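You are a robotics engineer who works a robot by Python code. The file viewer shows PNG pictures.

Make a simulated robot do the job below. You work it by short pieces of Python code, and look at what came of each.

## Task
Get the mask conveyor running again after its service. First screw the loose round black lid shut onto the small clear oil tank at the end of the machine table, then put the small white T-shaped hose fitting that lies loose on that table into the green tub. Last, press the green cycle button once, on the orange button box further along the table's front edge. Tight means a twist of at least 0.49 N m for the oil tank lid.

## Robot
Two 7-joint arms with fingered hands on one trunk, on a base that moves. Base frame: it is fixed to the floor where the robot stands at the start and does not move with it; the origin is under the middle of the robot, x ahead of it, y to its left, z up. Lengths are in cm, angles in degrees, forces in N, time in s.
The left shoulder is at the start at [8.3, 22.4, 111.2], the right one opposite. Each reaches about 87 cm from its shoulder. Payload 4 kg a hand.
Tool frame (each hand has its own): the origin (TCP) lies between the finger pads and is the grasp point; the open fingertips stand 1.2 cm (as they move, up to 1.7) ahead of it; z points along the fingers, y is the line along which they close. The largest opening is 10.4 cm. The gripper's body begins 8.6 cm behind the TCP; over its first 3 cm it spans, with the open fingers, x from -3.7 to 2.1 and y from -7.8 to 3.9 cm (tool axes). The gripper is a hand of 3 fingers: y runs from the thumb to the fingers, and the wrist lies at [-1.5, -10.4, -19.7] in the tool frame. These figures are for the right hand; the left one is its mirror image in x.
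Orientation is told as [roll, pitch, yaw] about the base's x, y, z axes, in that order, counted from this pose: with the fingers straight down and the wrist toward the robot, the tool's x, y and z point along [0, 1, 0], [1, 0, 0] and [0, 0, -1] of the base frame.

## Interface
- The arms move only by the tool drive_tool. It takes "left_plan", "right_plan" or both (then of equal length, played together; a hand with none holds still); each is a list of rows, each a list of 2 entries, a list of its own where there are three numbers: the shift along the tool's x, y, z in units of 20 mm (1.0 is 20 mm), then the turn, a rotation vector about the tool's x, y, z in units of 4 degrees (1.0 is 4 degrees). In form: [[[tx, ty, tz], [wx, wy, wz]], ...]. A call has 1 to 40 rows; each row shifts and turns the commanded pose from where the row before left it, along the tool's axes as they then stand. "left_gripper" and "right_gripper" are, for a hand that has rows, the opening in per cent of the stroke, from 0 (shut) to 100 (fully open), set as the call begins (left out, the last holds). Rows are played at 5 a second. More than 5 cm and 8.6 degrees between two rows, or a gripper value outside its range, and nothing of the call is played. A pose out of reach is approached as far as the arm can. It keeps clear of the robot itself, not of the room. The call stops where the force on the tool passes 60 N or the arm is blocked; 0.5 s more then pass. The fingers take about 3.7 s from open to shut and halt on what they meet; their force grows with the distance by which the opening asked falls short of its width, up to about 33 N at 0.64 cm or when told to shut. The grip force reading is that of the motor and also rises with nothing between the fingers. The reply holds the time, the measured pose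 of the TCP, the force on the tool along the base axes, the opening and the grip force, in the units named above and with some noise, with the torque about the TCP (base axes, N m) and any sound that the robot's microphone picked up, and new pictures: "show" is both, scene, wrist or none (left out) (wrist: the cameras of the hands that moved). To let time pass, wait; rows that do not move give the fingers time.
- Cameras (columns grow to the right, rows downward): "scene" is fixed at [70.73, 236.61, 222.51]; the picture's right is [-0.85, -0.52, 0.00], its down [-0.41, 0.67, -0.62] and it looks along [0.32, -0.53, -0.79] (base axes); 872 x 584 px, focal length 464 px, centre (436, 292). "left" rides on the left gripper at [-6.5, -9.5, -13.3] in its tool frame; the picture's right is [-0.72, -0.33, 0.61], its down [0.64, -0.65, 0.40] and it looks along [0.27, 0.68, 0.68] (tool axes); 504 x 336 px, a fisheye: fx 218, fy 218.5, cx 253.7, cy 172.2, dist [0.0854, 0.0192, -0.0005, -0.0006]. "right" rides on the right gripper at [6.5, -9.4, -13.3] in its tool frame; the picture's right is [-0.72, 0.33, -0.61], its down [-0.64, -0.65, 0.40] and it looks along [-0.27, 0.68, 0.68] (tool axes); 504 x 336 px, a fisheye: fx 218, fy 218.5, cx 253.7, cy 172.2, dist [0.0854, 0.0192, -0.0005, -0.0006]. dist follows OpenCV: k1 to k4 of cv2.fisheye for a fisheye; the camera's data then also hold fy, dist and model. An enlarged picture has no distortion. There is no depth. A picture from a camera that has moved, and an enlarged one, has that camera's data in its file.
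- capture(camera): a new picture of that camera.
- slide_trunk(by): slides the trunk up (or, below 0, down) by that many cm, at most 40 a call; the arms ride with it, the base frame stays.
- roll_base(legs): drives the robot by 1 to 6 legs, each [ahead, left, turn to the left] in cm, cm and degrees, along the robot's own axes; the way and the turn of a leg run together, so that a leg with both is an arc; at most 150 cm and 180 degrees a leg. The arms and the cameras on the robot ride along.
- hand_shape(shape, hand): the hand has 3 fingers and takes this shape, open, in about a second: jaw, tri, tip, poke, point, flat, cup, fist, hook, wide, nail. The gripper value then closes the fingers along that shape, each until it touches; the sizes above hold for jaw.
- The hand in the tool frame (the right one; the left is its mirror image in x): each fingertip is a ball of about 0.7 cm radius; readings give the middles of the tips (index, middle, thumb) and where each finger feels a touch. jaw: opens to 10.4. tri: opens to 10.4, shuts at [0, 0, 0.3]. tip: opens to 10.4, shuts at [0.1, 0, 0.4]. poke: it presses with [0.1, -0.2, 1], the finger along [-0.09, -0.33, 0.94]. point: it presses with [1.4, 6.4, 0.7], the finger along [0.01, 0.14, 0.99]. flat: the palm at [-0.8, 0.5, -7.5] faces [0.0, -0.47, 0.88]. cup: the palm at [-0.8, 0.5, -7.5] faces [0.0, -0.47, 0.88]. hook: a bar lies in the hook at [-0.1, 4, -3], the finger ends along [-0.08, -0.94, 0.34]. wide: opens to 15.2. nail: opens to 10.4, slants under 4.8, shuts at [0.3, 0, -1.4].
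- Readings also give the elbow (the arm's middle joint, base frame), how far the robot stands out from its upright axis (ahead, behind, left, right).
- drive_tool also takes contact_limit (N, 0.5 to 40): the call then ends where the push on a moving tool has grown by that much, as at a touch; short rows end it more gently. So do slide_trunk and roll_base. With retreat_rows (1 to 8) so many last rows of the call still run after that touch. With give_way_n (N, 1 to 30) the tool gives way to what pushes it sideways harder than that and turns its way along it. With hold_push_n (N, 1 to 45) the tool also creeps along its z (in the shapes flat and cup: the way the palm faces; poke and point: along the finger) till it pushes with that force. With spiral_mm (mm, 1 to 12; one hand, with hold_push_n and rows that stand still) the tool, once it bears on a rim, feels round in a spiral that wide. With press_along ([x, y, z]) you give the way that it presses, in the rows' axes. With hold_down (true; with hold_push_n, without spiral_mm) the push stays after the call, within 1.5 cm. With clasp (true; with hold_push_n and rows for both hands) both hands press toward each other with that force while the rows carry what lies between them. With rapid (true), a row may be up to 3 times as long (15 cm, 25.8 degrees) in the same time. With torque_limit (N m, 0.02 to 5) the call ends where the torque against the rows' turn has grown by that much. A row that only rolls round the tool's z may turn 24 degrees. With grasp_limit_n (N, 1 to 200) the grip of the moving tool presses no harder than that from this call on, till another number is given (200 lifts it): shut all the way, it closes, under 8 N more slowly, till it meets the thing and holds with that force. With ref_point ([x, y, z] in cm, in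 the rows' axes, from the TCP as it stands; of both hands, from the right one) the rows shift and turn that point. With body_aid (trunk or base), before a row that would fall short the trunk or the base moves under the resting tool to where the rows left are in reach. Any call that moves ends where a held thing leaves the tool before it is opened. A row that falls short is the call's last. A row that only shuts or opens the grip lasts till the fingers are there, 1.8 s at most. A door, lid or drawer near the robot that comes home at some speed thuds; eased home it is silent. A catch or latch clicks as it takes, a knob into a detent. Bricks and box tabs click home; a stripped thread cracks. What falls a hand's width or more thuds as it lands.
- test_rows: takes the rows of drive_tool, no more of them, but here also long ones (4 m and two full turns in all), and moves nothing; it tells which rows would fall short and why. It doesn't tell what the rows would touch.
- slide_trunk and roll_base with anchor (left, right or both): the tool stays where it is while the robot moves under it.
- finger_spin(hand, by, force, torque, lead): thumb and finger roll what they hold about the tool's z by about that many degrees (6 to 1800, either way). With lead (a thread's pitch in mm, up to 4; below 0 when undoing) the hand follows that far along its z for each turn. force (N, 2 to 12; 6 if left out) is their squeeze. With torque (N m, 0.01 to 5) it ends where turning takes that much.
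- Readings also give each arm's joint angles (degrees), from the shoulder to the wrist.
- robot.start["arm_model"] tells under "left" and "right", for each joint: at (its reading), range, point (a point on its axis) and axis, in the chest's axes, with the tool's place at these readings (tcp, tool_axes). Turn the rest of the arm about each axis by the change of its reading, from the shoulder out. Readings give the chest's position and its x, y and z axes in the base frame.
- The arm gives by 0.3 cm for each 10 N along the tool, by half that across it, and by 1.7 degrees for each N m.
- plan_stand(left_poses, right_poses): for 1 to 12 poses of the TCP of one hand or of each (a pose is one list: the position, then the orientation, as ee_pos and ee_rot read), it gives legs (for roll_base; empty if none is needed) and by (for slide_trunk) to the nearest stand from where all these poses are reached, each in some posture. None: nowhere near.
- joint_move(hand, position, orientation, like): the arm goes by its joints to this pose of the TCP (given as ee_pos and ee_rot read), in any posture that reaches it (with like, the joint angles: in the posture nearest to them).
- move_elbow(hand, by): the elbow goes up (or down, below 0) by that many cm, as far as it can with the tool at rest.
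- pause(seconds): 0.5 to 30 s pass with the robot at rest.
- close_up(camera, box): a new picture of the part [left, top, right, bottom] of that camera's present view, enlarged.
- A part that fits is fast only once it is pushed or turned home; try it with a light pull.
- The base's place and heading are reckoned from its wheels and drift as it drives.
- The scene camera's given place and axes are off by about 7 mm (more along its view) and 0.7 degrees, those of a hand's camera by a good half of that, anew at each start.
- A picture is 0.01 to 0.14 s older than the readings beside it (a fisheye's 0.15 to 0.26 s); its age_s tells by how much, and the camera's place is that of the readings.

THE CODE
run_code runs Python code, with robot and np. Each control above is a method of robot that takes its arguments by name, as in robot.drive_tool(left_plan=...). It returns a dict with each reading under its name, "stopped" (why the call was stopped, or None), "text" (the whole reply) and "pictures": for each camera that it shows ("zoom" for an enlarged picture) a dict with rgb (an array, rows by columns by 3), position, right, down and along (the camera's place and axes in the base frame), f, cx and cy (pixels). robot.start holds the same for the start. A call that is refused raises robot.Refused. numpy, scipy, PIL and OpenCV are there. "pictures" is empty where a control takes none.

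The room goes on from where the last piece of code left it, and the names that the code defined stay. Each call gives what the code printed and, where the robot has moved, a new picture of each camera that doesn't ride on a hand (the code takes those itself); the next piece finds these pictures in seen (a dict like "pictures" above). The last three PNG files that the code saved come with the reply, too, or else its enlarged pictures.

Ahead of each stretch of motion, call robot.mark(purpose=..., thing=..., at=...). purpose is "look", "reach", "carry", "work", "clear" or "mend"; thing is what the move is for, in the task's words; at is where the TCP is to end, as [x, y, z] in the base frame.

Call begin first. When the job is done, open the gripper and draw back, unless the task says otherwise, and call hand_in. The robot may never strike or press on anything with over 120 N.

Request:
begin()

```text
The code runs in /workdir/runs/start0.
time_s: 0.0
left_ee_pos: [50.33, 34.9, 111.16]
left_ee_rot: [-0.1, 0.1, 0.0]
left_ft_force: [0.5, 0.4, -0.1]
left_moment: [-0.02, -0.01, -0.01]
left_width: 10.38
left_finger_force: 0.0
left_shape: jaw
left_fingertips: [[-0.63, 5.8, 0.34], [1.12, 5.96, 0.41], [0.0, -5.91, 0.24]]
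left_joint angles: [40.2, 82.1, 0.1, 115.0, 80.4, -96.6, 35.6]
left_elbow: [19.12, 52.76, 111.74]
right_ee_pos: [53.83, -15.58, 109.02]
right_ee_rot: [0.1, 0.1, 0.0]
right_ft_force: [0.2, -0.3, 0.2]
right_moment: [0.01, 0.02, 0.03]
right_width: 10.37
right_finger_force: 0.0
right_shape: jaw
right_fingertips: [[0.62, 5.73, 0.25], [-1.14, 5.92, 0.41], [0.07, -5.83, 0.2]]
right_joint angles: [72.9, 61.2, -35.4, 117.5, -111.1, 102.4, -118.1]
right_elbow: [32.73, -43.52, 113.76]
trunk travel left (down, up): [-52.3, 41.7]
robot x, y, heading: [-0.36, -0.28, 0.2]
stands out: [61.4, 32.7, 60.1, 51.0]
chest position: [0.21, 0.12, 110.62]
chest axes: [[1.0, 0.0, -0.0024], [0.0, 1.0, -0.0007], [0.0024, 0.0007, 1.0]]
at 0 s; pictures: scene
```

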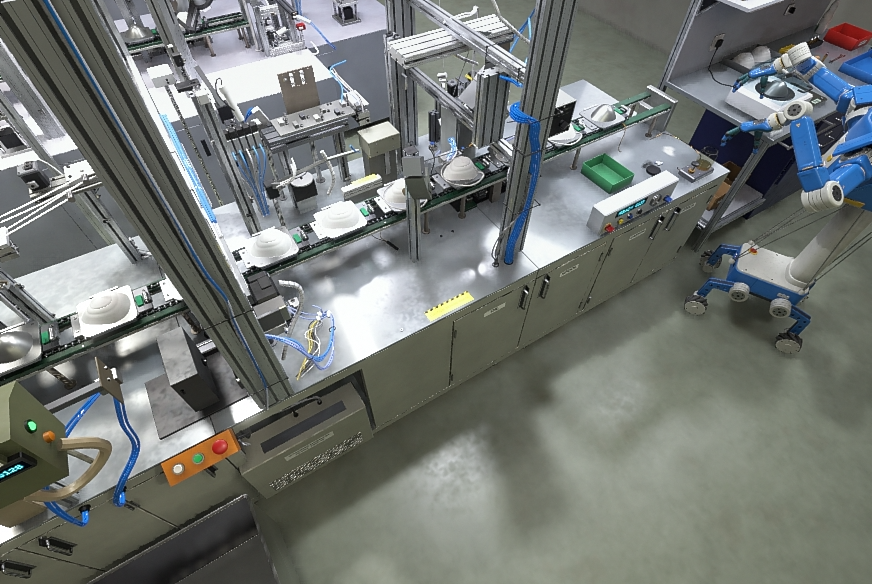

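```python
from PIL import Image
import json
print(robot.start.keys())
print(robot.start["arm_model"])
def save(p,name,scale=1):
    im=Image.fromarray(np.asarray(p['rgb']).astype(np.uint8))
    if scale!=1: im=im.resize((int(im.width*scale),int(im.height*scale)),Image.LANCZOS)
    im.save(name)
r=robot.close_up(camera="scene",box=[570,120,750,240])
print(r['text'])
z=r['pictures']['zoom']; print({k:v for k,v in z.items() if k!='rgb'}, z['rgb'].shape)
save(z,'z1.png')
L=robot.capture(camera="left"); R=robot.capture(camera="right")
print(L['text'])
save(L['pictures']['left'],'l.png',2); save(R['pictures']['right'],'r.png',2)
print({k:v for k,v in L['pictures']['left'].items() if k!='rgb'})
```

```text
dict_keys(['stopped', 'text', 'time_s', 'left_ee_pos', 'left_ee_rot', 'left_ft_force', 'left_moment', 'left_width', 'left_finger_force', 'left_shape', 'left_fingertips', 'left_joint angles', 'left_elbow', 'right_ee_pos', 'right_ee_rot', 'right_ft_force', 'right_moment', 'right_width', 'right_finger_force', 'right_shape', 'right_fingertips', 'right_joint angles', 'right_elbow', 'trunk travel left (down, up)', 'robot x, y, heading', 'stands out', 'chest position', 'chest axes', 'pictures', 'arm_model'])
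{'left': {'at': [40.23, 82.11, 0.14, 114.98, 80.45, -96.59, 35.63], 'range': [[-66.0, 170.0], [-23.0, 147.0], [-147.0, 147.0], [2.0, 144.0], [-164.0, 164.0], [-115.0, 115.0], [-172.0, 172.0]], 'point': [[6.74, 15.42, 0.11], [8.07, 22.27, 0.59], [10.7, 31.5, 0.2], [19.12, 52.45, 1.17], [26.7, 48.9, 7.78], [39.18, 36.3, 20.39], [42.51, 36.3, 16.01]], 'axis': [[0.0007, -0.9551, -0.2962], [0.762, -0.1913, 0.6186], [-0.2738, -0.9609, 0.0401], [0.5887, -0.2004, -0.7831], [-0.5738, 0.5788, -0.5795], [-0.4638, -0.8128, -0.3525], [-0.6047, -0.0004, 0.7965]], 'slides': [False, False, False, False, False, False, False], 'tcp': [49.7, 34.8, 0.7], 'tool_axes': [[-0.0001, 1.0, 0.0004], [1.0, 0.0001, 0.0036], [0.0036, 0.0004, -1.0]]}, 'right': {'at': [72.93, 61.23, -35.44, 117.49, -111.06, 102.43, -118.06], 'range': [[-66.0, 170.0], [-23.0, 147.0], [-147.0, 147.0], [2.0, 144.0], [-164.0, 164.0], [-115.0, 115.0], [-172.0, 172.0]], 'point': [[6.74, -15.58, 0.09], [8.71, -22.15, 1.49], [15.31, -29.12, 1.54], [32.57, -43.62, 3.18], [37.68, -35.91, 8.5], [42.8, -17.17, 18.29], [46.13, -17.16, 13.91]], 'axis': [[-0.0007, -0.9556, 0.2948], [-0.2913, -0.2818, -0.9142], [0.6871, -0.7265, 0.005], [-0.3733, -0.3472, 0.8603], [0.2357, 0.8614, 0.4499], [-0.7031, 0.4708, -0.5329], [0.6044, 0.0009, -0.7967]], 'slides': [False, False, False, False, False, False, False], 'tcp': [53.31, -15.64, -1.4], 'tool_axes': [[-0.0001, 1.0, 0.001], [1.0, 0.0001, 0.0032], [0.0032, 0.001, -1.0]]}}
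4.84 times; it has an f, cx and cy of its own
{'position': array([ 70.73, 236.61, 222.51]), 'right': array([-0.853, -0.522,  0.   ]), 'down': array([-0.4099,  0.6698, -0.6191]), 'along': array([ 0.3232, -0.5281, -0.7853]), 'f': 2249.6, 'cx': -649.2, 'cy': 834.6, 'age_s': 0.096} (584, 872, 3)
taken
{'position': array([ 40.93,  28.61, 124.32]), 'right': array([-0.3281, -0.719 , -0.6127]), 'down': array([-0.6531,  0.6412, -0.4028]), 'along': array([ 0.6824,  0.268 , -0.6801]), 'f': 218.0, 'cx': 253.7, 'cy': 172.2, 'fy': 218.5, 'dist': array([ 0.0854,  0.0192, -0.0005, -0.0006]), 'model': 'fisheye', 'age_s': 0.227}
at 0 s; pictures: z1.png, l.png, r.png
```

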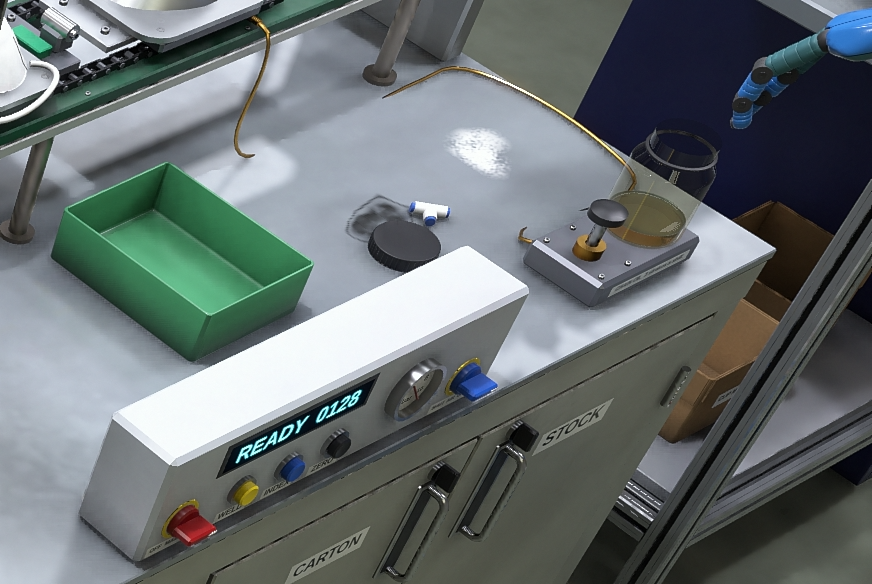

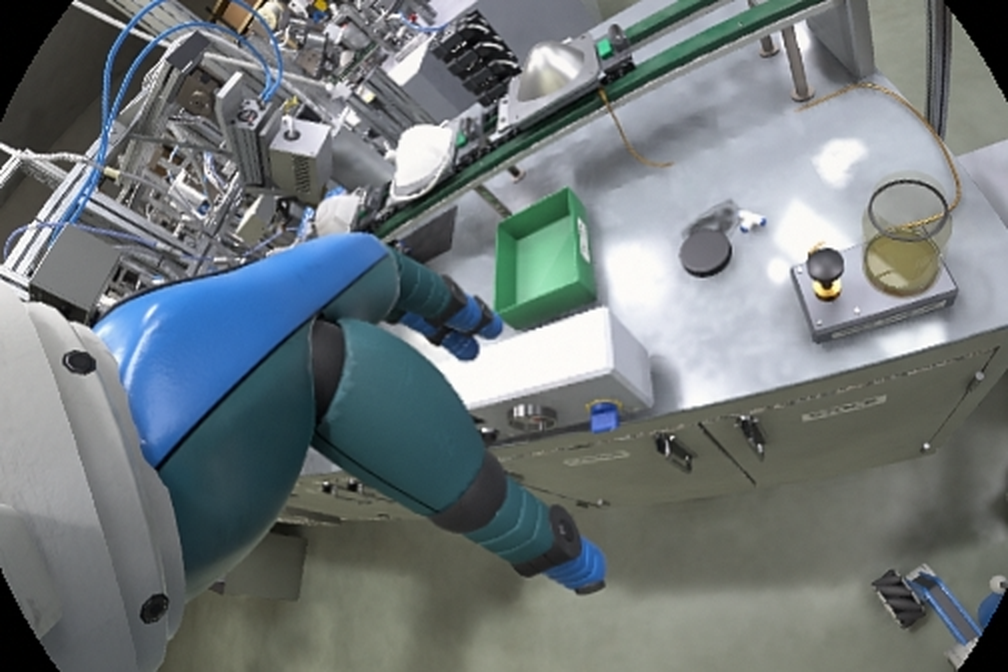

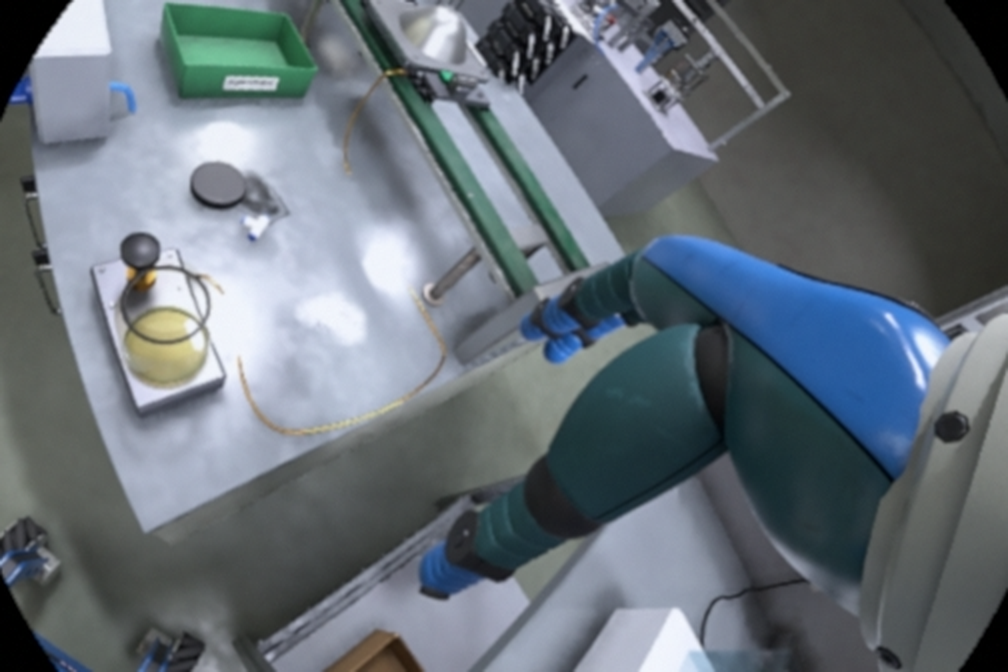

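```python
import cv2
def ray(p,u,v):
    if p.get('model')=='fisheye':
        K=np.array([[p['f'],0,p['cx']],[0,p['fy'],p['cy']],[0,0,1.]])
        x,y=cv2.fisheye.undistortPoints(np.array([[[u,v]]],float),K,np.array(p['dist'],float))[0,0]
    else:
        x=(u-p['cx'])/p['f']; y=(v-p['cy'])/p.get('fy',p['f'])
    d=x*np.array(p['right'])+y*np.array(p['down'])+np.array(p['along'])
    return np.array(p['position'],float), d/np.linalg.norm(d)
def proj(p,X):
    X=np.atleast_2d(np.array(X,float))-np.array(p['position'])
    c=np.stack([X@np.array(p['right']),X@np.array(p['down']),X@np.array(p['along'])],1)
    if p.get('model')=='fisheye':
        K=np.array([[p['f'],0,p['cx']],[0,p['fy'],p['cy']],[0,0,1.]])
        return cv2.fisheye.projectPoints(c[None],np.zeros(3),np.zeros(3),K,np.array(p['dist'],float))[0][0]
    return np.stack([p['cx']+p['f']*c[:,0]/c[:,2],p['cy']+p.get('fy',p['f'])*c[:,1]/c[:,2]],1)
def tri(*obs):
    A=np.zeros((3,3));b=np.zeros(3);rs=[]
    for p,u,v in obs:
        o,d=ray(p,u,v);M=np.eye(3)-np.outer(d,d);A+=M;b+=M@o;rs.append((o,d))
    X=np.linalg.solve(A,b)
    return X.round(2),[round(float(np.linalg.norm(np.cross(X-o,d))),2) for o,d in rs]
def onz(p,u,v,z):
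    o,d=ray(p,u,v); return (o+d*(z-o[2])/d[2]).round(2)
def zoom(cam,box,name):
    r=robot.close_up(camera=cam,box=box); z=r['pictures']['zoom']; save(z,name); print(r['text'],z['rgb'].shape,{k:v for k,v in z.items() if k!='rgb'}); return z
S1=z
L0=L['pictures']['left'];R0=R['pictures']['right'];S0=robot.start['pictures']['scene']
ZL=zoom('left',[325,65,490,175],'zl.png')
ZR=zoom('right',[20,70,220,215],'zr.png')
ZS=zoom('scene',[635,135,735,200],'zs.png')
```

```text
1.78 times; it has an f, cx and cy of its own (504, 504, 3) {'position': array([ 40.93,  28.61, 124.32]), 'right': array([-0.3281, -0.719 , -0.6127]), 'down': array([-0.6531,  0.6412, -0.4028]), 'along': array([ 0.6824,  0.268 , -0.6801]), 'f': 387.5, 'cx': -130.5, 'cy': 391.9, 'age_s': 0.227}
1.61 times; it has an f, cx and cy of its own (504, 504, 3) {'position': array([ 44.51,  -8.96, 122.13]), 'right': array([ 0.3269, -0.7188,  0.6136]), 'down': array([-0.6543, -0.6406, -0.402 ]), 'along': array([ 0.682 , -0.2701, -0.6797]), 'f': 351.0, 'cx': 558.6, 'cy': 325.8, 'age_s': 0.182}
8.72 times; it has an f, cx and cy of its own (584, 872, 3) {'position': array([ 70.73, 236.61, 222.51]), 'right': array([-0.853, -0.522,  0.   ]), 'down': array([-0.4099,  0.6698, -0.6191]), 'along': array([ 0.3232, -0.5281, -0.7853]), 'f': 4049.3, 'cx': -1735.3, 'cy': 1377.6, 'age_s': 0.096}
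at 0 s; pictures: zl.png, zr.png, zs.png
```

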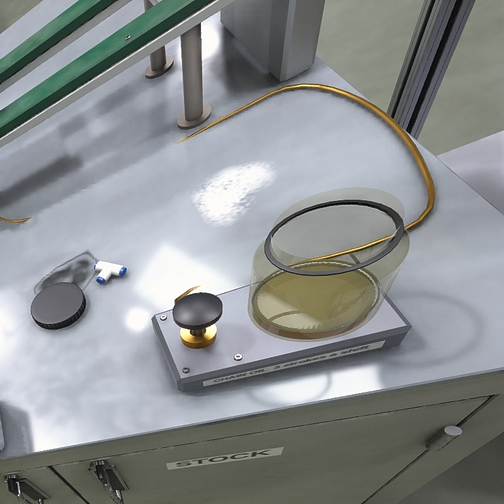

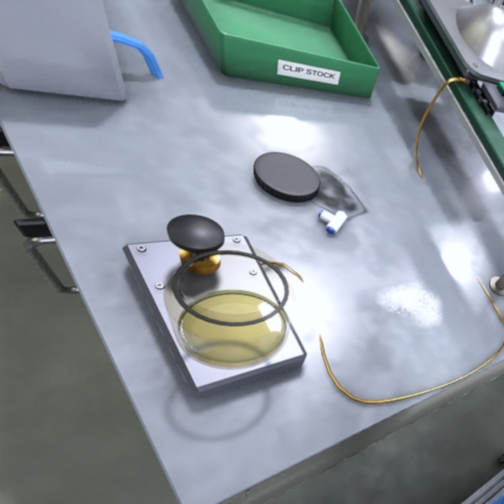

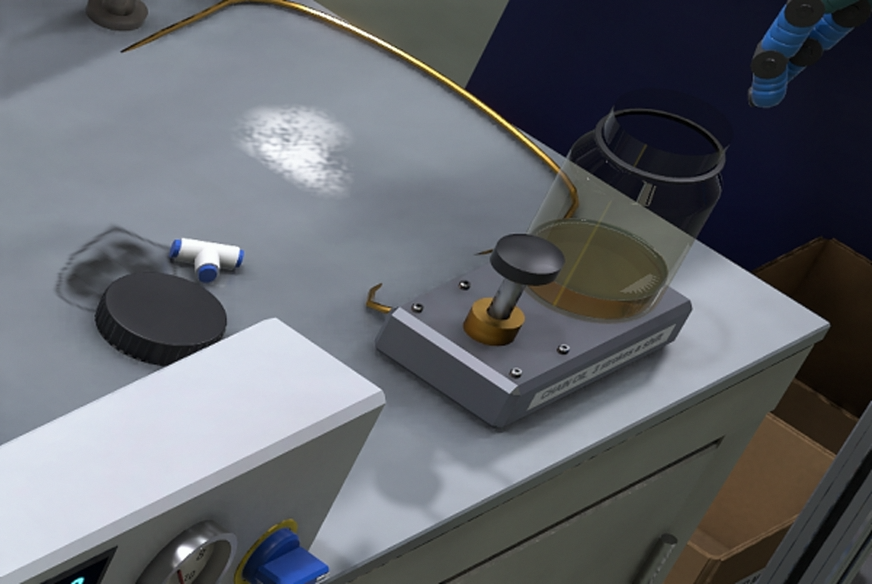

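```python
print('lid top',tri((ZL,57,303),(ZR,287,174),(ZS,162,309)))
print('knob',tri((ZL,197.5,308),(ZR,195,230),(ZS,527,254)))
print('ring',tri((ZL,334,238),(ZR,231,288),(ZS,660,146)))
print('screw',tri((ZL,186,370),(ZR,141,248),(ZS,516,372)))
print('screw',tri((ZL,238,357),(ZR,160,285.5),(ZS,563,349)))
print('screw',tri((ZL,163.5,317),(ZR,237,239.5),(ZS,418,307)))
print('T',tri((ZL,110,269),(ZR,336,219),(ZS,207,252)))
ZL2=zoom('left',[420,75,490,155],'zl.png')
ZR2=zoom('right',[50,115,120,200],'zr.png')
ZL3=zoom('left',[335,95,390,145],'zl3.png')
for n in ['zl.png','zr.png','zl3.png']:
    im=Image.open(n); im.resize((im.width*2,im.height*2),Image.LANCZOS).save(n)
```

```text
lid top (array([77.27, 16.45, 77.6 ]), [0.61, 0.43, 1.0])
knob (array([61.09, 11.21, 84.52]), [0.56, 0.31, 0.85])
ring (array([57.25,  4.01, 88.52]), [0.64, 0.3, 0.93])
screw (array([58.91, 14.53, 79.57]), [0.57, 0.27, 0.81])
screw (array([57.14, 10.95, 79.51]), [0.57, 0.26, 0.8])
screw (array([65.03, 11.4 , 79.5 ]), [0.58, 0.24, 0.8])
T (array([76.64,  8.97, 77.12]), [0.81, 0.2, 0.92])
3.20 times; it has an f, cx and cy of its own (504, 504, 3) {'position': array([ 40.93,  28.61, 124.32]), 'right': array([-0.3281, -0.719 , -0.6127]), 'down': array([-0.6531,  0.6412, -0.4028]), 'along': array([ 0.6824,  0.268 , -0.6801]), 'f': 697.4, 'cx': -620.9, 'cy': 514.5, 'age_s': 0.227}
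4.35 times; it has an f, cx and cy of its own (504, 504, 3) {'position': array([ 44.51,  -8.96, 122.13]), 'right': array([ 0.3269, -0.7188,  0.6136]), 'down': array([-0.6543, -0.6406, -0.402 ]), 'along': array([ 0.682 , -0.2701, -0.6797]), 'f': 947.6, 'cx': 1144.5, 'cy': 335.4, 'age_s': 0.182}
7.07 times; it has an f, cx and cy of its own (504, 504, 3) {'position': array([ 40.93,  28.61, 124.32]), 'right': array([-0.3281, -0.719 , -0.6127]), 'down': array([-0.6531,  0.6412, -0.4028]), 'along': array([ 0.6824,  0.268 , -0.6801]), 'f': 1541.1, 'cx': -597.6, 'cy': 662.4, 'age_s': 0.227}
at 0 s; pictures: zl.png, zr.png, zl3.png
```

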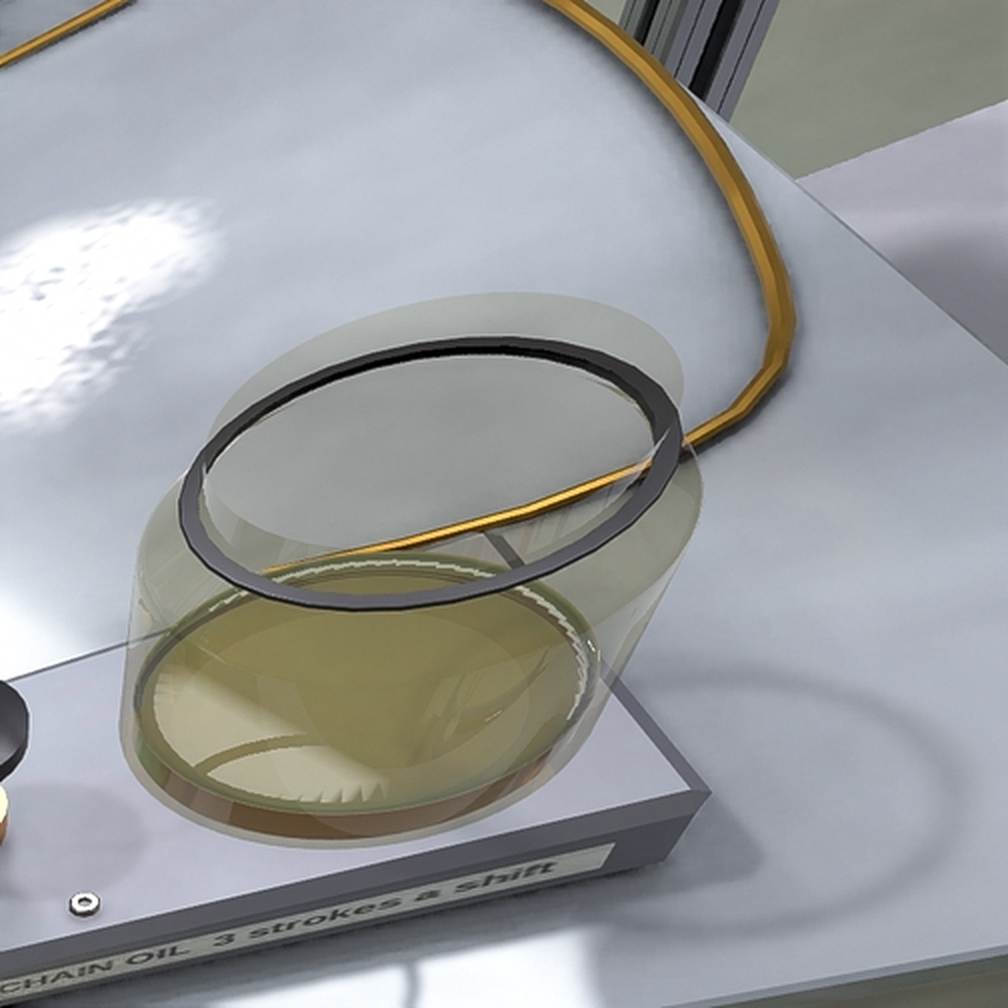

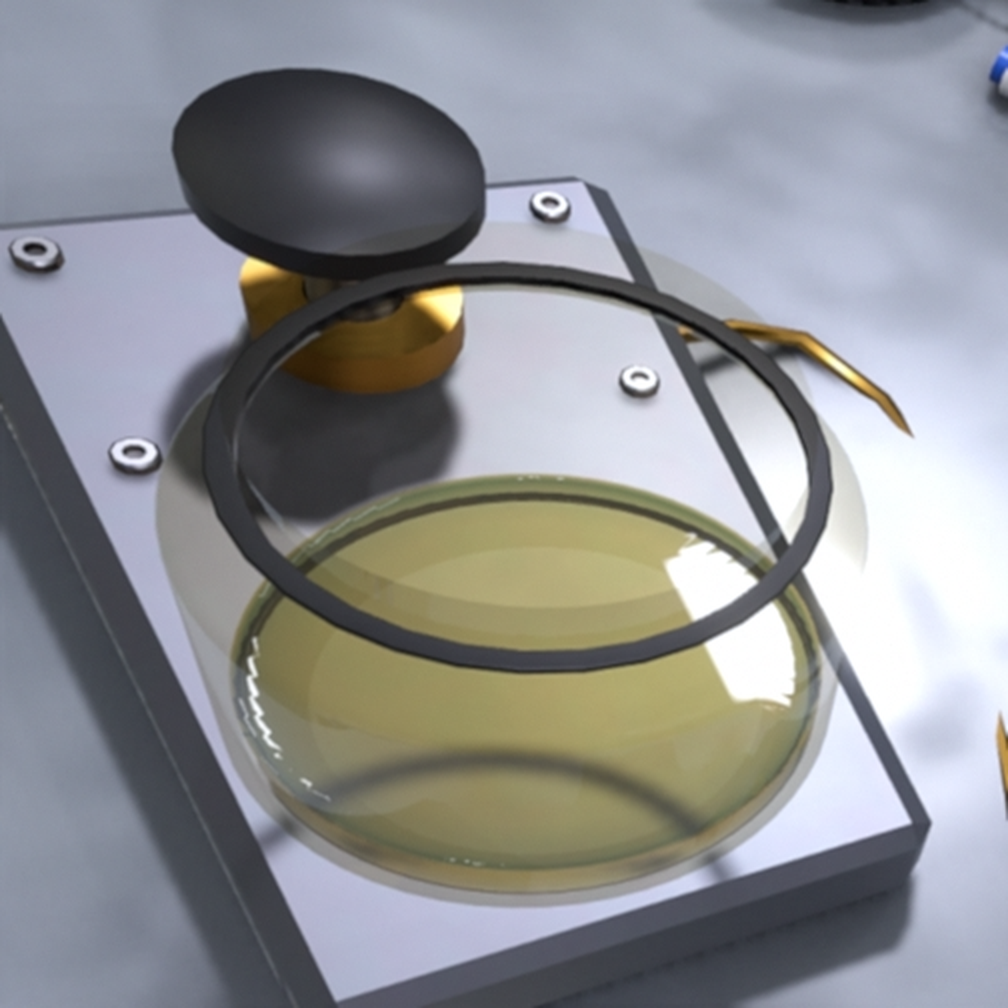

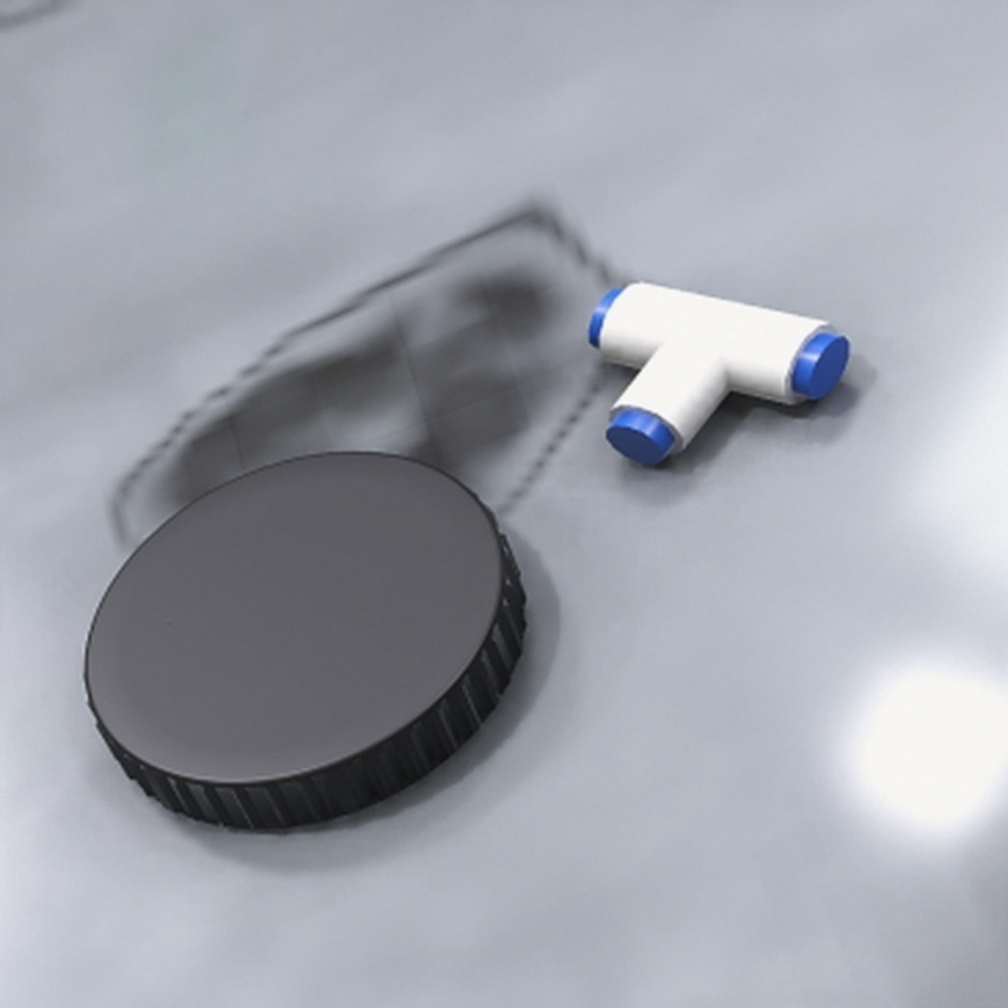

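```python
from scipy.optimize import least_squares
from scipy.spatial.transform import Rotation as Rot
print('lid top',tri((ZL,57,303),(ZR,287,174)))
print('knob',tri((ZL,197.5,308),(ZR,195,230)))
print('ring',tri((ZL,334,238),(ZR,231,288)))
print('screw',tri((ZL,186,370),(ZR,141,248)))
print('screw',tri((ZL,238,357),(ZR,160,285.5)))
print('screw',tri((ZL,163.5,317),(ZR,237,239.5)))
def circ(p,pts,z,s=1):
    P=np.array([onz(p,(u+.5)/s-.5,(v+.5)/s-.5,z)[:2] for u,v in pts])
    f=lambda q:np.linalg.norm(P-q[:2],axis=1)-q[2]
    r=least_squares(f,[*P.mean(0),3]); return r.x.round(2),round(float(np.std(r.fun)),3)
ringL=[(180,505),(215,435),(300,378),(400,345),(500,337),(600,352),(660,385),(684,435),(660,495),(590,552),(500,588),(400,602),(300,599),(215,570)]
ringR=[(204,440),(235,368),(320,298),(420,268),(510,261),(640,280),(740,330),(810,405),(832,485),(805,560),(720,632),(620,660),(520,665),(400,650),(290,598),(220,515)]
for z in [87.5,88,88.5,89,89.5]:
    print(z,circ(ZL2,ringL,z,2),circ(ZR2,ringR,z,2))
lidL=[(85,665),(110,585),(170,515),(250,468),(340,451),(430,466),(485,505),(503,565),(480,640),(410,720),(320,768),(230,785),(140,765),(98,720)]
for z in [77,77.5,78]: print(z,circ(ZL3,lidL,z,2))
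# table corners
print('table corner',tri((R0,146/2,530/2),(ZS,828,326)))
print('tub', tri((L0,569/2,187/2),(R0,317/2,68/2),(S1,167,163)),tri((L0,587/2,279/2),(R0,181/2,64/2),(S1,313,265)),tri((L0,497/2,314/2),(R0,165/2,3/2),(S1,208,316)),tri((L0,496/2,225/2),(R0,286/2,13/2),(S1,66,208)))
```

```text
lid top (array([76.71, 16.59, 77.56]), [0.13, 0.13])
knob (array([60.72, 11.35, 84.35]), [0.14, 0.14])
ring (array([56.88,  4.18, 88.24]), [0.16, 0.16])
screw (array([58.68, 14.71, 79.08]), [0.11, 0.11])
screw (array([56.91, 11.11, 79.  ]), [0.11, 0.11])
screw (array([64.82, 11.57, 79.07]), [0.14, 0.14])
87.5 (array([57.37,  3.72,  3.42]), 0.041) (array([57.63,  4.43,  3.5 ]), 0.031)
88 (array([57.14,  4.06,  3.38]), 0.039) (array([57.43,  4.24,  3.44]), 0.031)
88.5 (array([56.92,  4.39,  3.33]), 0.039) (array([57.25,  4.04,  3.39]), 0.031)
89 (array([56.7 ,  4.73,  3.28]), 0.038) (array([57.06,  3.85,  3.34]), 0.029)
89.5 (array([56.48,  5.07,  3.24]), 0.038) (array([56.87,  3.66,  3.29]), 0.029)
77 (array([77.2 , 16.54,  3.39]), 0.029)
77.5 (array([76.82, 16.67,  3.35]), 0.028)
78 (array([76.44, 16.79,  3.32]), 0.028)
table corner (array([44.54, -4.86, 76.43]), [0.39, 0.39])
tub (array([101.85,  23.34,  82.23]), [0.7, 0.35, 0.8]) (array([83.57, 31.35, 82.02]), [0.9, 0.89, 1.07]) (array([90.31, 44.74, 82.13]), [0.45, 0.44, 0.74]) (array([107.98,  36.75,  82.58]), [0.55, 0.34, 0.88])
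at 0 s; pictures: none, as the robot has not moved
```

```python
ZA=zoom('scene',[560,0,872,260],'za.png')
ZB=zoom('scene',[140,405,270,500],'zb.png')
ZC=zoom('scene',[0,340,420,584],'zc.png')
for nm,(u,v,zz) in dict(green=(198,458,78),edge1=(360,365,76),edge2=(520,283,76),edge3=(728,172,76),floor1=(375,432,0),floor2=(680,258,0)).items(): print(nm,onz(S0,u,v,zz))
```

```text
2.25 times; it has an f, cx and cy of its own (584, 872, 3) {'position': array([ 70.73, 236.61, 222.51]), 'right': array([-0.853, -0.522,  0.   ]), 'down': array([-0.4099,  0.6698, -0.6191]), 'along': array([ 0.3232, -0.5281, -0.7853]), 'f': 1043.0, 'cx': -107.3, 'cy': 655.9, 'age_s': 0.096}
6.15 times; it has an f, cx and cy of its own (584, 872, 3) {'position': array([ 70.73, 236.61, 222.51]), 'right': array([-0.853, -0.522,  0.   ]), 'down': array([-0.4099,  0.6698, -0.6191]), 'along': array([ 0.3232, -0.5281, -0.7853]), 'f': 2854.6, 'cx': 1856.0, 'cy': -694.7, 'age_s': 0.096}
2.08 times; it has an f, cx and cy of its own (584, 872, 3) {'position': array([ 70.73, 236.61, 222.51]), 'right': array([-0.853, -0.522,  0.   ]), 'down': array([-0.4099,  0.6698, -0.6191]), 'along': array([ 0.3232, -0.5281, -0.7853]), 'f': 964.1, 'cx': 905.2, 'cy': -22.2, 'age_s': 0.096}
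green [158.85 233.57  78.  ]
edge1 [136.86 180.61  76.  ]
edge2 [104.24 116.21  76.  ]
edge3 [45.61 -4.57 76.  ]
floor1 [142.08 177.63   0.  ]
floor2 [ 42.17 -19.41   0.  ]
at 0 s; pictures: za.png, zb.png, zc.png
```

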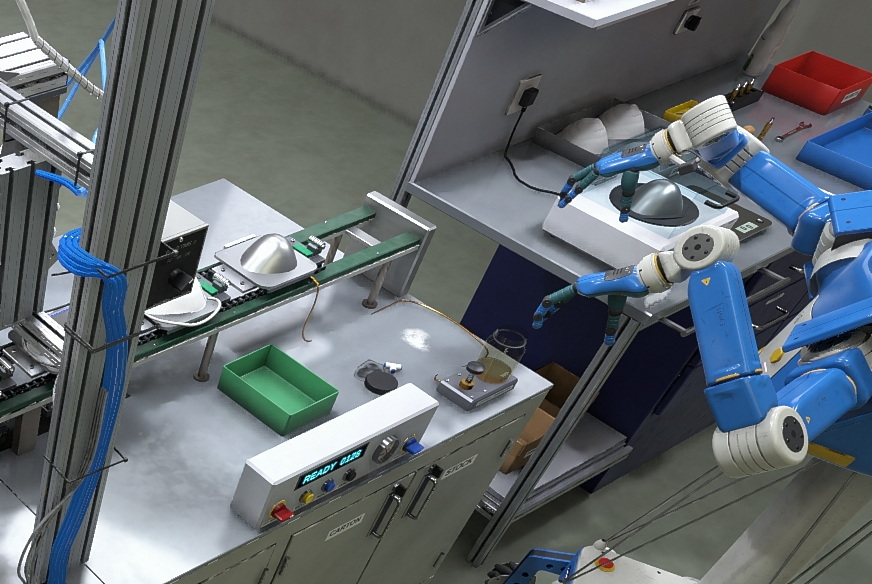

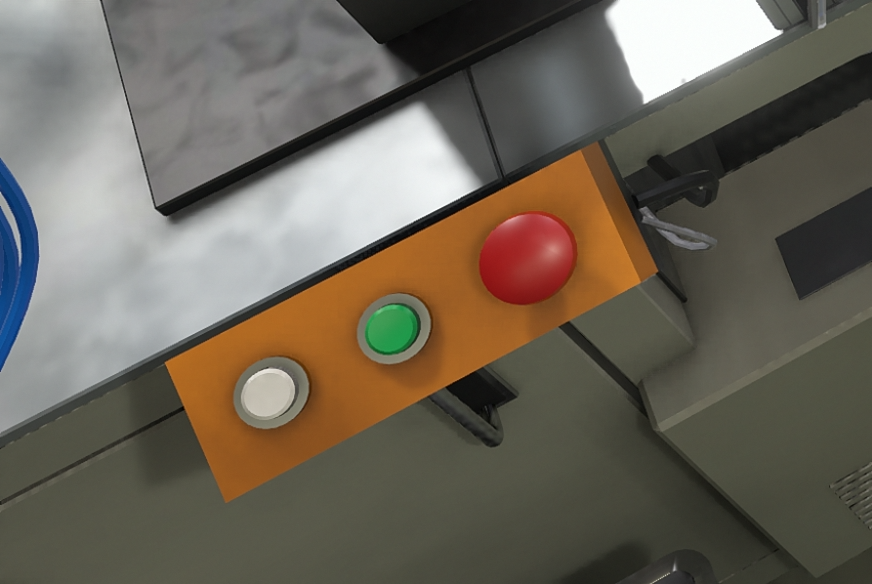

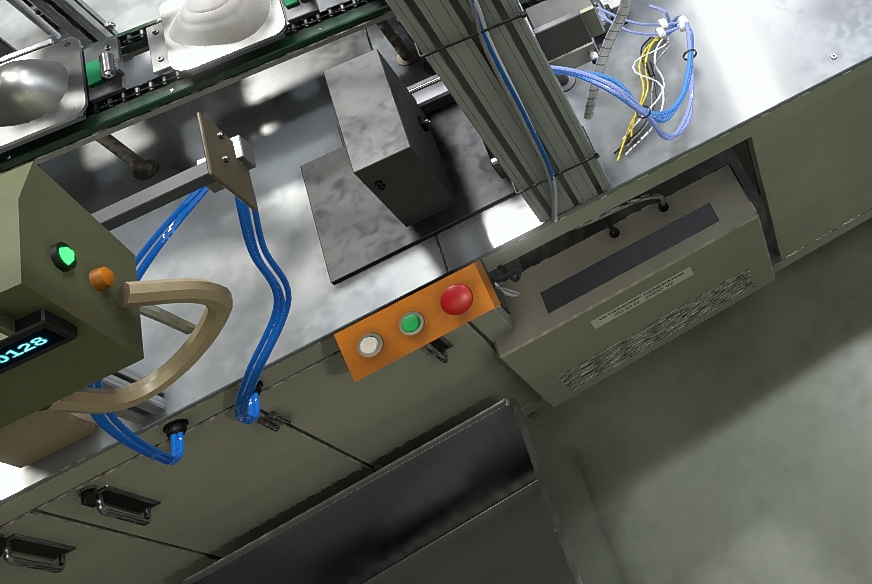

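```python
RT0=np.array([[0,1,0],[1,0,0],[0,0,-1.]]).T
def Rm(rpy): return Rot.from_euler('xyz',rpy,degrees=True).as_matrix()@RT0
def rpy_of(R): return Rot.from_matrix(R@RT0.T).as_euler('xyz',degrees=True)
def rows_between(poses):
    rows=[]
    for (p0,R0_),(p1,R1) in zip(poses[:-1],poses[1:]):
        t=R0_.T@(np.array(p1)-np.array(p0))/2.0
        w=Rot.from_matrix(R0_.T@R1).as_rotvec(degrees=True)/4.0
        rows.append([[float(x) for x in t],[float(x) for x in w]])
    return rows
st=robot.start
def cur(h,s=None):
    s=s or st
    return np.array(s[h+'_ee_pos'],float),Rm(s[h+'_ee_rot'])
AM=robot.start['arm_model']
def fk(h,q,chest=None):
    m=AM[h];T=np.eye(4);pts=[]
    for i in range(7):
        a=np.array(m['axis'][i]);a=a/np.linalg.norm(a);p=np.array(m['point'][i])
        pts.append((T@np.r_[p,1])[:3])
        Rr=Rot.from_rotvec(a*np.radians(q[i]-m['at'][i])).as_matrix()
        Ti=np.eye(4);Ti[:3,:3]=Rr;Ti[:3,3]=p-Rr@p;T=T@Ti
    P=(T@np.r_[m['tcp'],1])[:3];R=T[:3,:3]@np.array(m['tool_axes']).T
    c,A=chest if chest is not None else (np.array(st['chest position']),np.array(st['chest axes']).T)
    return c+A@P,A@R,[c+A@x for x in pts]
print(fk('left',st['left_joint angles'])[0],fk('right',st['right_joint angles'])[0])
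for h,y0 in [('left',0),('right',90)]:
  for sg in (1,-1):
    poses=[cur(h),([57.2,4.2,92],Rm([0,0,y0]))]+[([57.2,4.2,90],Rm([0,0,y0+sg*15*i])) for i in range(1,16)]
    r=robot.test_rows(**{h+'_plan':rows_between(poses)})
    print(h,y0,sg,r['text'])
```

```text
[ 49.91319037  34.93245235 111.12725402] [ 53.52578127 -15.50085007 109.10784774]
left 0 1 left hand would fall short: row 11, 12, 13, 14, 15, 16 (row 11: joint 3, 5, 7 at its end (1 is at the shoulder); short by 0.1 cm and 7.0 degrees; another posture of the arm reaches the last pose; with body_aid the robot looks for a place from which the rows are in reach)
left fingertips at the last pose, as now bent (base frame): [[52.5, 0.5, 89.7], [53.6, -0.7, 89.6], [61.2, 8.4, 89.8]]
left 0 -1 every row is in reach
left fingertips at the last pose, as now bent (base frame): [[53.3, 8.7, 89.7], [52.1, 7.6, 89.6], [61.2, 0.0, 89.8]]
right 90 1 right hand would fall short: row 1, 2, 3, 4, 5, 6, 7, 8, 9, 10, 11 (row 1: joint 7 at its end (1 is at the shoulder); short by 9.2 cm and 32.0 degrees; another posture of the arm reaches the last pose; with body_aid the robot looks for a place from which the rows are in reach)
right fingertips at the last pose, as now bent (base frame): [[61.6, 0.5, 89.8], [60.5, -0.8, 89.7], [52.9, 8.4, 89.8]]
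right 90 -1 right hand would fall short: row 1, 2, 3, 16 (row 1: joint 7 at its end (1 is at the shoulder); short by 9.2 cm and 32.0 degrees; no clear posture reaches the last pose from here; it does with the base 10.0 cm ahead and 0.0 to the left; it does with the tool turned by [11.0, -11.0, 0.0] degrees about the base axes; with body_aid the robot looks for a place from which the rows are in reach)
right fingertips at the last pose, as now bent (base frame): [[53.4, -0.3, 89.8], [52.2, 0.8, 89.7], [61.3, 8.4, 89.9]]
at 0 s; pictures: scene
```

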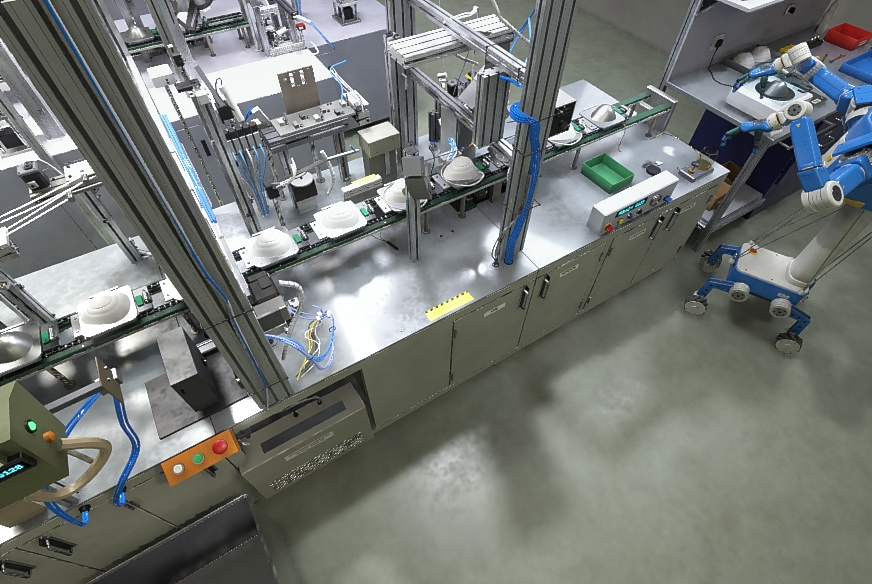

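```python
for yg,ys in [(0,90),(20,105),(0,60)]:
    poses=[cur('left'),([76.8,16.6,85],Rm([0,0,yg])),([76.8,16.6,77.3],Rm([0,0,yg])),([75,15.6,93],Rm([0,0,yg])),([57.2,4.2,93],Rm([0,0,ys]))]+[([57.2,4.2,90],Rm([0,0,ys-15*i])) for i in range(0,32)]
    r=robot.test_rows(left_plan=rows_between(poses))
    print(yg,ys,r['text'])
print(r.keys())
```

```text
0 90 left hand would fall short: row 27, 28, 29, 30, 31, 32, 33, 34, 35, 36 (row 27: joint 6, 7 at its end (1 is at the shoulder); short by 0.2 cm and 16.0 degrees; another posture of the arm reaches the last pose; with body_aid the robot looks for a place from which the rows are in reach)
left fingertips at the last pose, as now bent (base frame): [[62.5, 2.1, 89.7], [63.0, 3.8, 89.6], [51.3, 5.7, 89.8]]
20 105 left hand would fall short: row 28, 29, 30, 31, 32, 33, 34, 35, 36 (row 28: joint 6, 7 at its end (1 is at the shoulder); short by 0.3 cm and 16.0 degrees; another posture of the arm reaches the last pose; with body_aid the robot looks for a place from which the rows are in reach)
left fingertips at the last pose, as now bent (base frame): [[62.8, 3.6, 89.7], [62.9, 5.3, 89.6], [51.1, 4.2, 89.8]]
0 60 left hand would fall short: row 25, 26, 27, 28, 29, 30, 31, 32, 33, 34, 35, 36 (row 25: joint 6, 7 at its end (1 is at the shoulder); short by 0.2 cm and 16.0 degrees; another posture of the arm reaches the last pose; with body_aid the robot looks for a place from which the rows are in reach)
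left fingertips at the last pose, as now bent (base frame): [[60.7, -0.3, 89.7], [62.0, 0.8, 89.6], [52.8, 8.4, 89.8]]
dict_keys(['stopped', 'text', 'left hand would fall short', 'left fingertips at the last pose, as now bent (base frame)', 'pictures'])
at 0 s; pictures: scene
```

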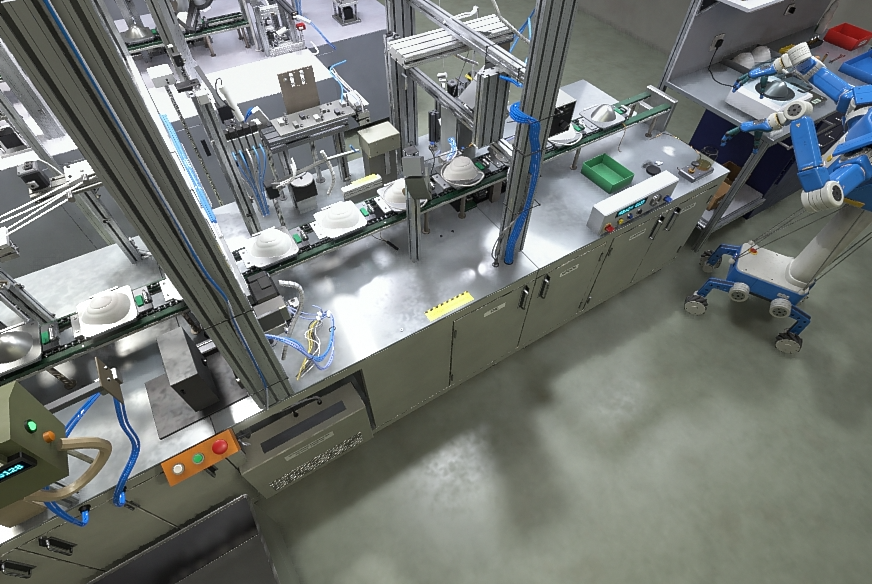

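```python
from scipy.interpolate import BSpline
def smooth_path(p0,rpy0,ctrl,rpy1,vmax=3.5,wmax=7.0,rot_window=(0,1)):
    # Bezier through control points, eased in time
    C=np.array([p0]+list(ctrl),float);k=len(C)-1
    B=BSpline(np.r_[np.zeros(k+1),np.ones(k+1)],C,k)
    u=np.linspace(0,1,400);P=B(u);s=np.r_[0,np.cumsum(np.linalg.norm(np.diff(P,axis=0),axis=1))]+u*1e-6
    rpy0=np.array(rpy0,float);rpy1=np.array(rpy1,float)
    for n in range(2,41):
        t=np.linspace(0,1,n+1);e=0.5-0.5*np.cos(np.pi*t)
        tr=np.clip((t-rot_window[0])/(rot_window[1]-rot_window[0]),0,1);er=0.5-0.5*np.cos(np.pi*tr)
        poses=[(B(np.interp(a*s[-1],s,u)),Rm(rpy0+(rpy1-rpy0)*b)) for a,b in zip(e,er)]
        rows=rows_between(poses)
        if max(np.linalg.norm(r[0]) for r in rows)*2<=vmax and max(np.linalg.norm(r[1]) for r in rows)*4<=wmax: return rows,poses
    raise ValueError('too long')
def brief(r,h='left'):
    print('t',r['time_s'],'stopped',r['stopped'])
    for k in ['ee_pos','ee_rot','ft_force','moment','width','finger_force','fingertips','joint angles','elbow']: print(' ',k,r.get(h+'_'+k))
def go(h,ctrl,rpy1,vmax=3.5,wmax=7.0,rot_window=(0,1),rpy0=None,extra=0,test=False,**kw):
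    global st
    rows,poses=smooth_path(st[h+'_ee_pos'],st[h+'_ee_rot'] if rpy0 is None else rpy0,ctrl,rpy1,vmax,wmax,rot_window)
    rows+= [[[0,0,0],[0,0,0]]]*extra
    t=robot.test_rows(**{h+'_plan':rows})
    if test or 'every row' not in t['text']:
        print(len(rows),t['text']); return None
    st=robot.drive_tool(**{h+'_plan':rows},**kw); print(len(rows),'rows'); return st
def up2(n):
    im=Image.open(n); im.resize((im.width*2,im.height*2),Image.LANCZOS).save(n)
def zoom_at(cam,p,X,half,name):
    u,v=proj(p,X)[0]; W,H=p['rgb'].shape[1],p['rgb'].shape[0]
    box=[int(max(0,u-half)),int(max(0,v-half)),int(min(W,u+half)),int(min(H,v+half))]
    z=robot.close_up(camera=cam,box=box)['pictures']['zoom']; save(z,name,2 if cam!='scene' else 1); return z
robot.mark(purpose="reach",thing="oil tank lid",at=[76.8,16.4,77.5])
go('left',[[72,19,104],[76.8,16.4,84]],[0,0,10],left_gripper=86)
print(st['text'])
L1=robot.capture(camera='left')['pictures']['left']; save(L1,'l.png',2); st1=st
Z1=zoom_at('left',L1,[76.8,14,77],55,'zl.png')
```

```text
20 rows
time_s: 5.4
left_ee_pos: [76.69, 16.52, 84.03]
left_ee_rot: [0.3, -0.2, 10.1]
left_ft_force: [0.9, -0.2, -0.5]
left_moment: [-0.01, 0.04, -0.01]
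left_width: 9.03
left_finger_force: 0.1
left_shape: jaw
left_fingertips: [[-0.56, 5.26, 0.39], [1.11, 5.21, 0.41], [0.01, -5.3, 0.28]]
left_joint angles: [62.6, 31.6, -45.3, 62.5, 35.7, -70.3, 47.1]
left_elbow: [37.79, 31.74, 101.61]
right_ee_pos: [53.81, -15.52, 109.1]
right_ee_rot: [0.1, 0.1, 0.0]
right_ft_force: [-0.1, 0.1, 0.0]
right_moment: [-0.01, 0.01, -0.01]
right_width: 10.37
right_finger_force: 0.1
right_shape: jaw
right_fingertips: [[0.62, 5.73, 0.25], [-1.14, 5.92, 0.41], [0.07, -5.83, 0.2]]
right_joint angles: [73.0, 61.2, -35.4, 117.6, -111.0, 102.5, -118.0]
right_elbow: [32.88, -43.25, 113.94]
left joints allow a turn about the tool's z of: [60.0, -50.0]
trunk travel left (down, up): [-52.3, 41.7]
robot x, y, heading: [-0.36, -0.28, 0.2]
stands out: [84.0, 32.7, 39.6, 51.1]
chest position: [0.38, -0.04, 110.84]
chest axes: [[1.0, 0.0, -0.003], [0.0, 1.0, 0.0003], [0.003, -0.0003, 1.0]]
at 5 s; pictures: scene, l.png, zl.png
```

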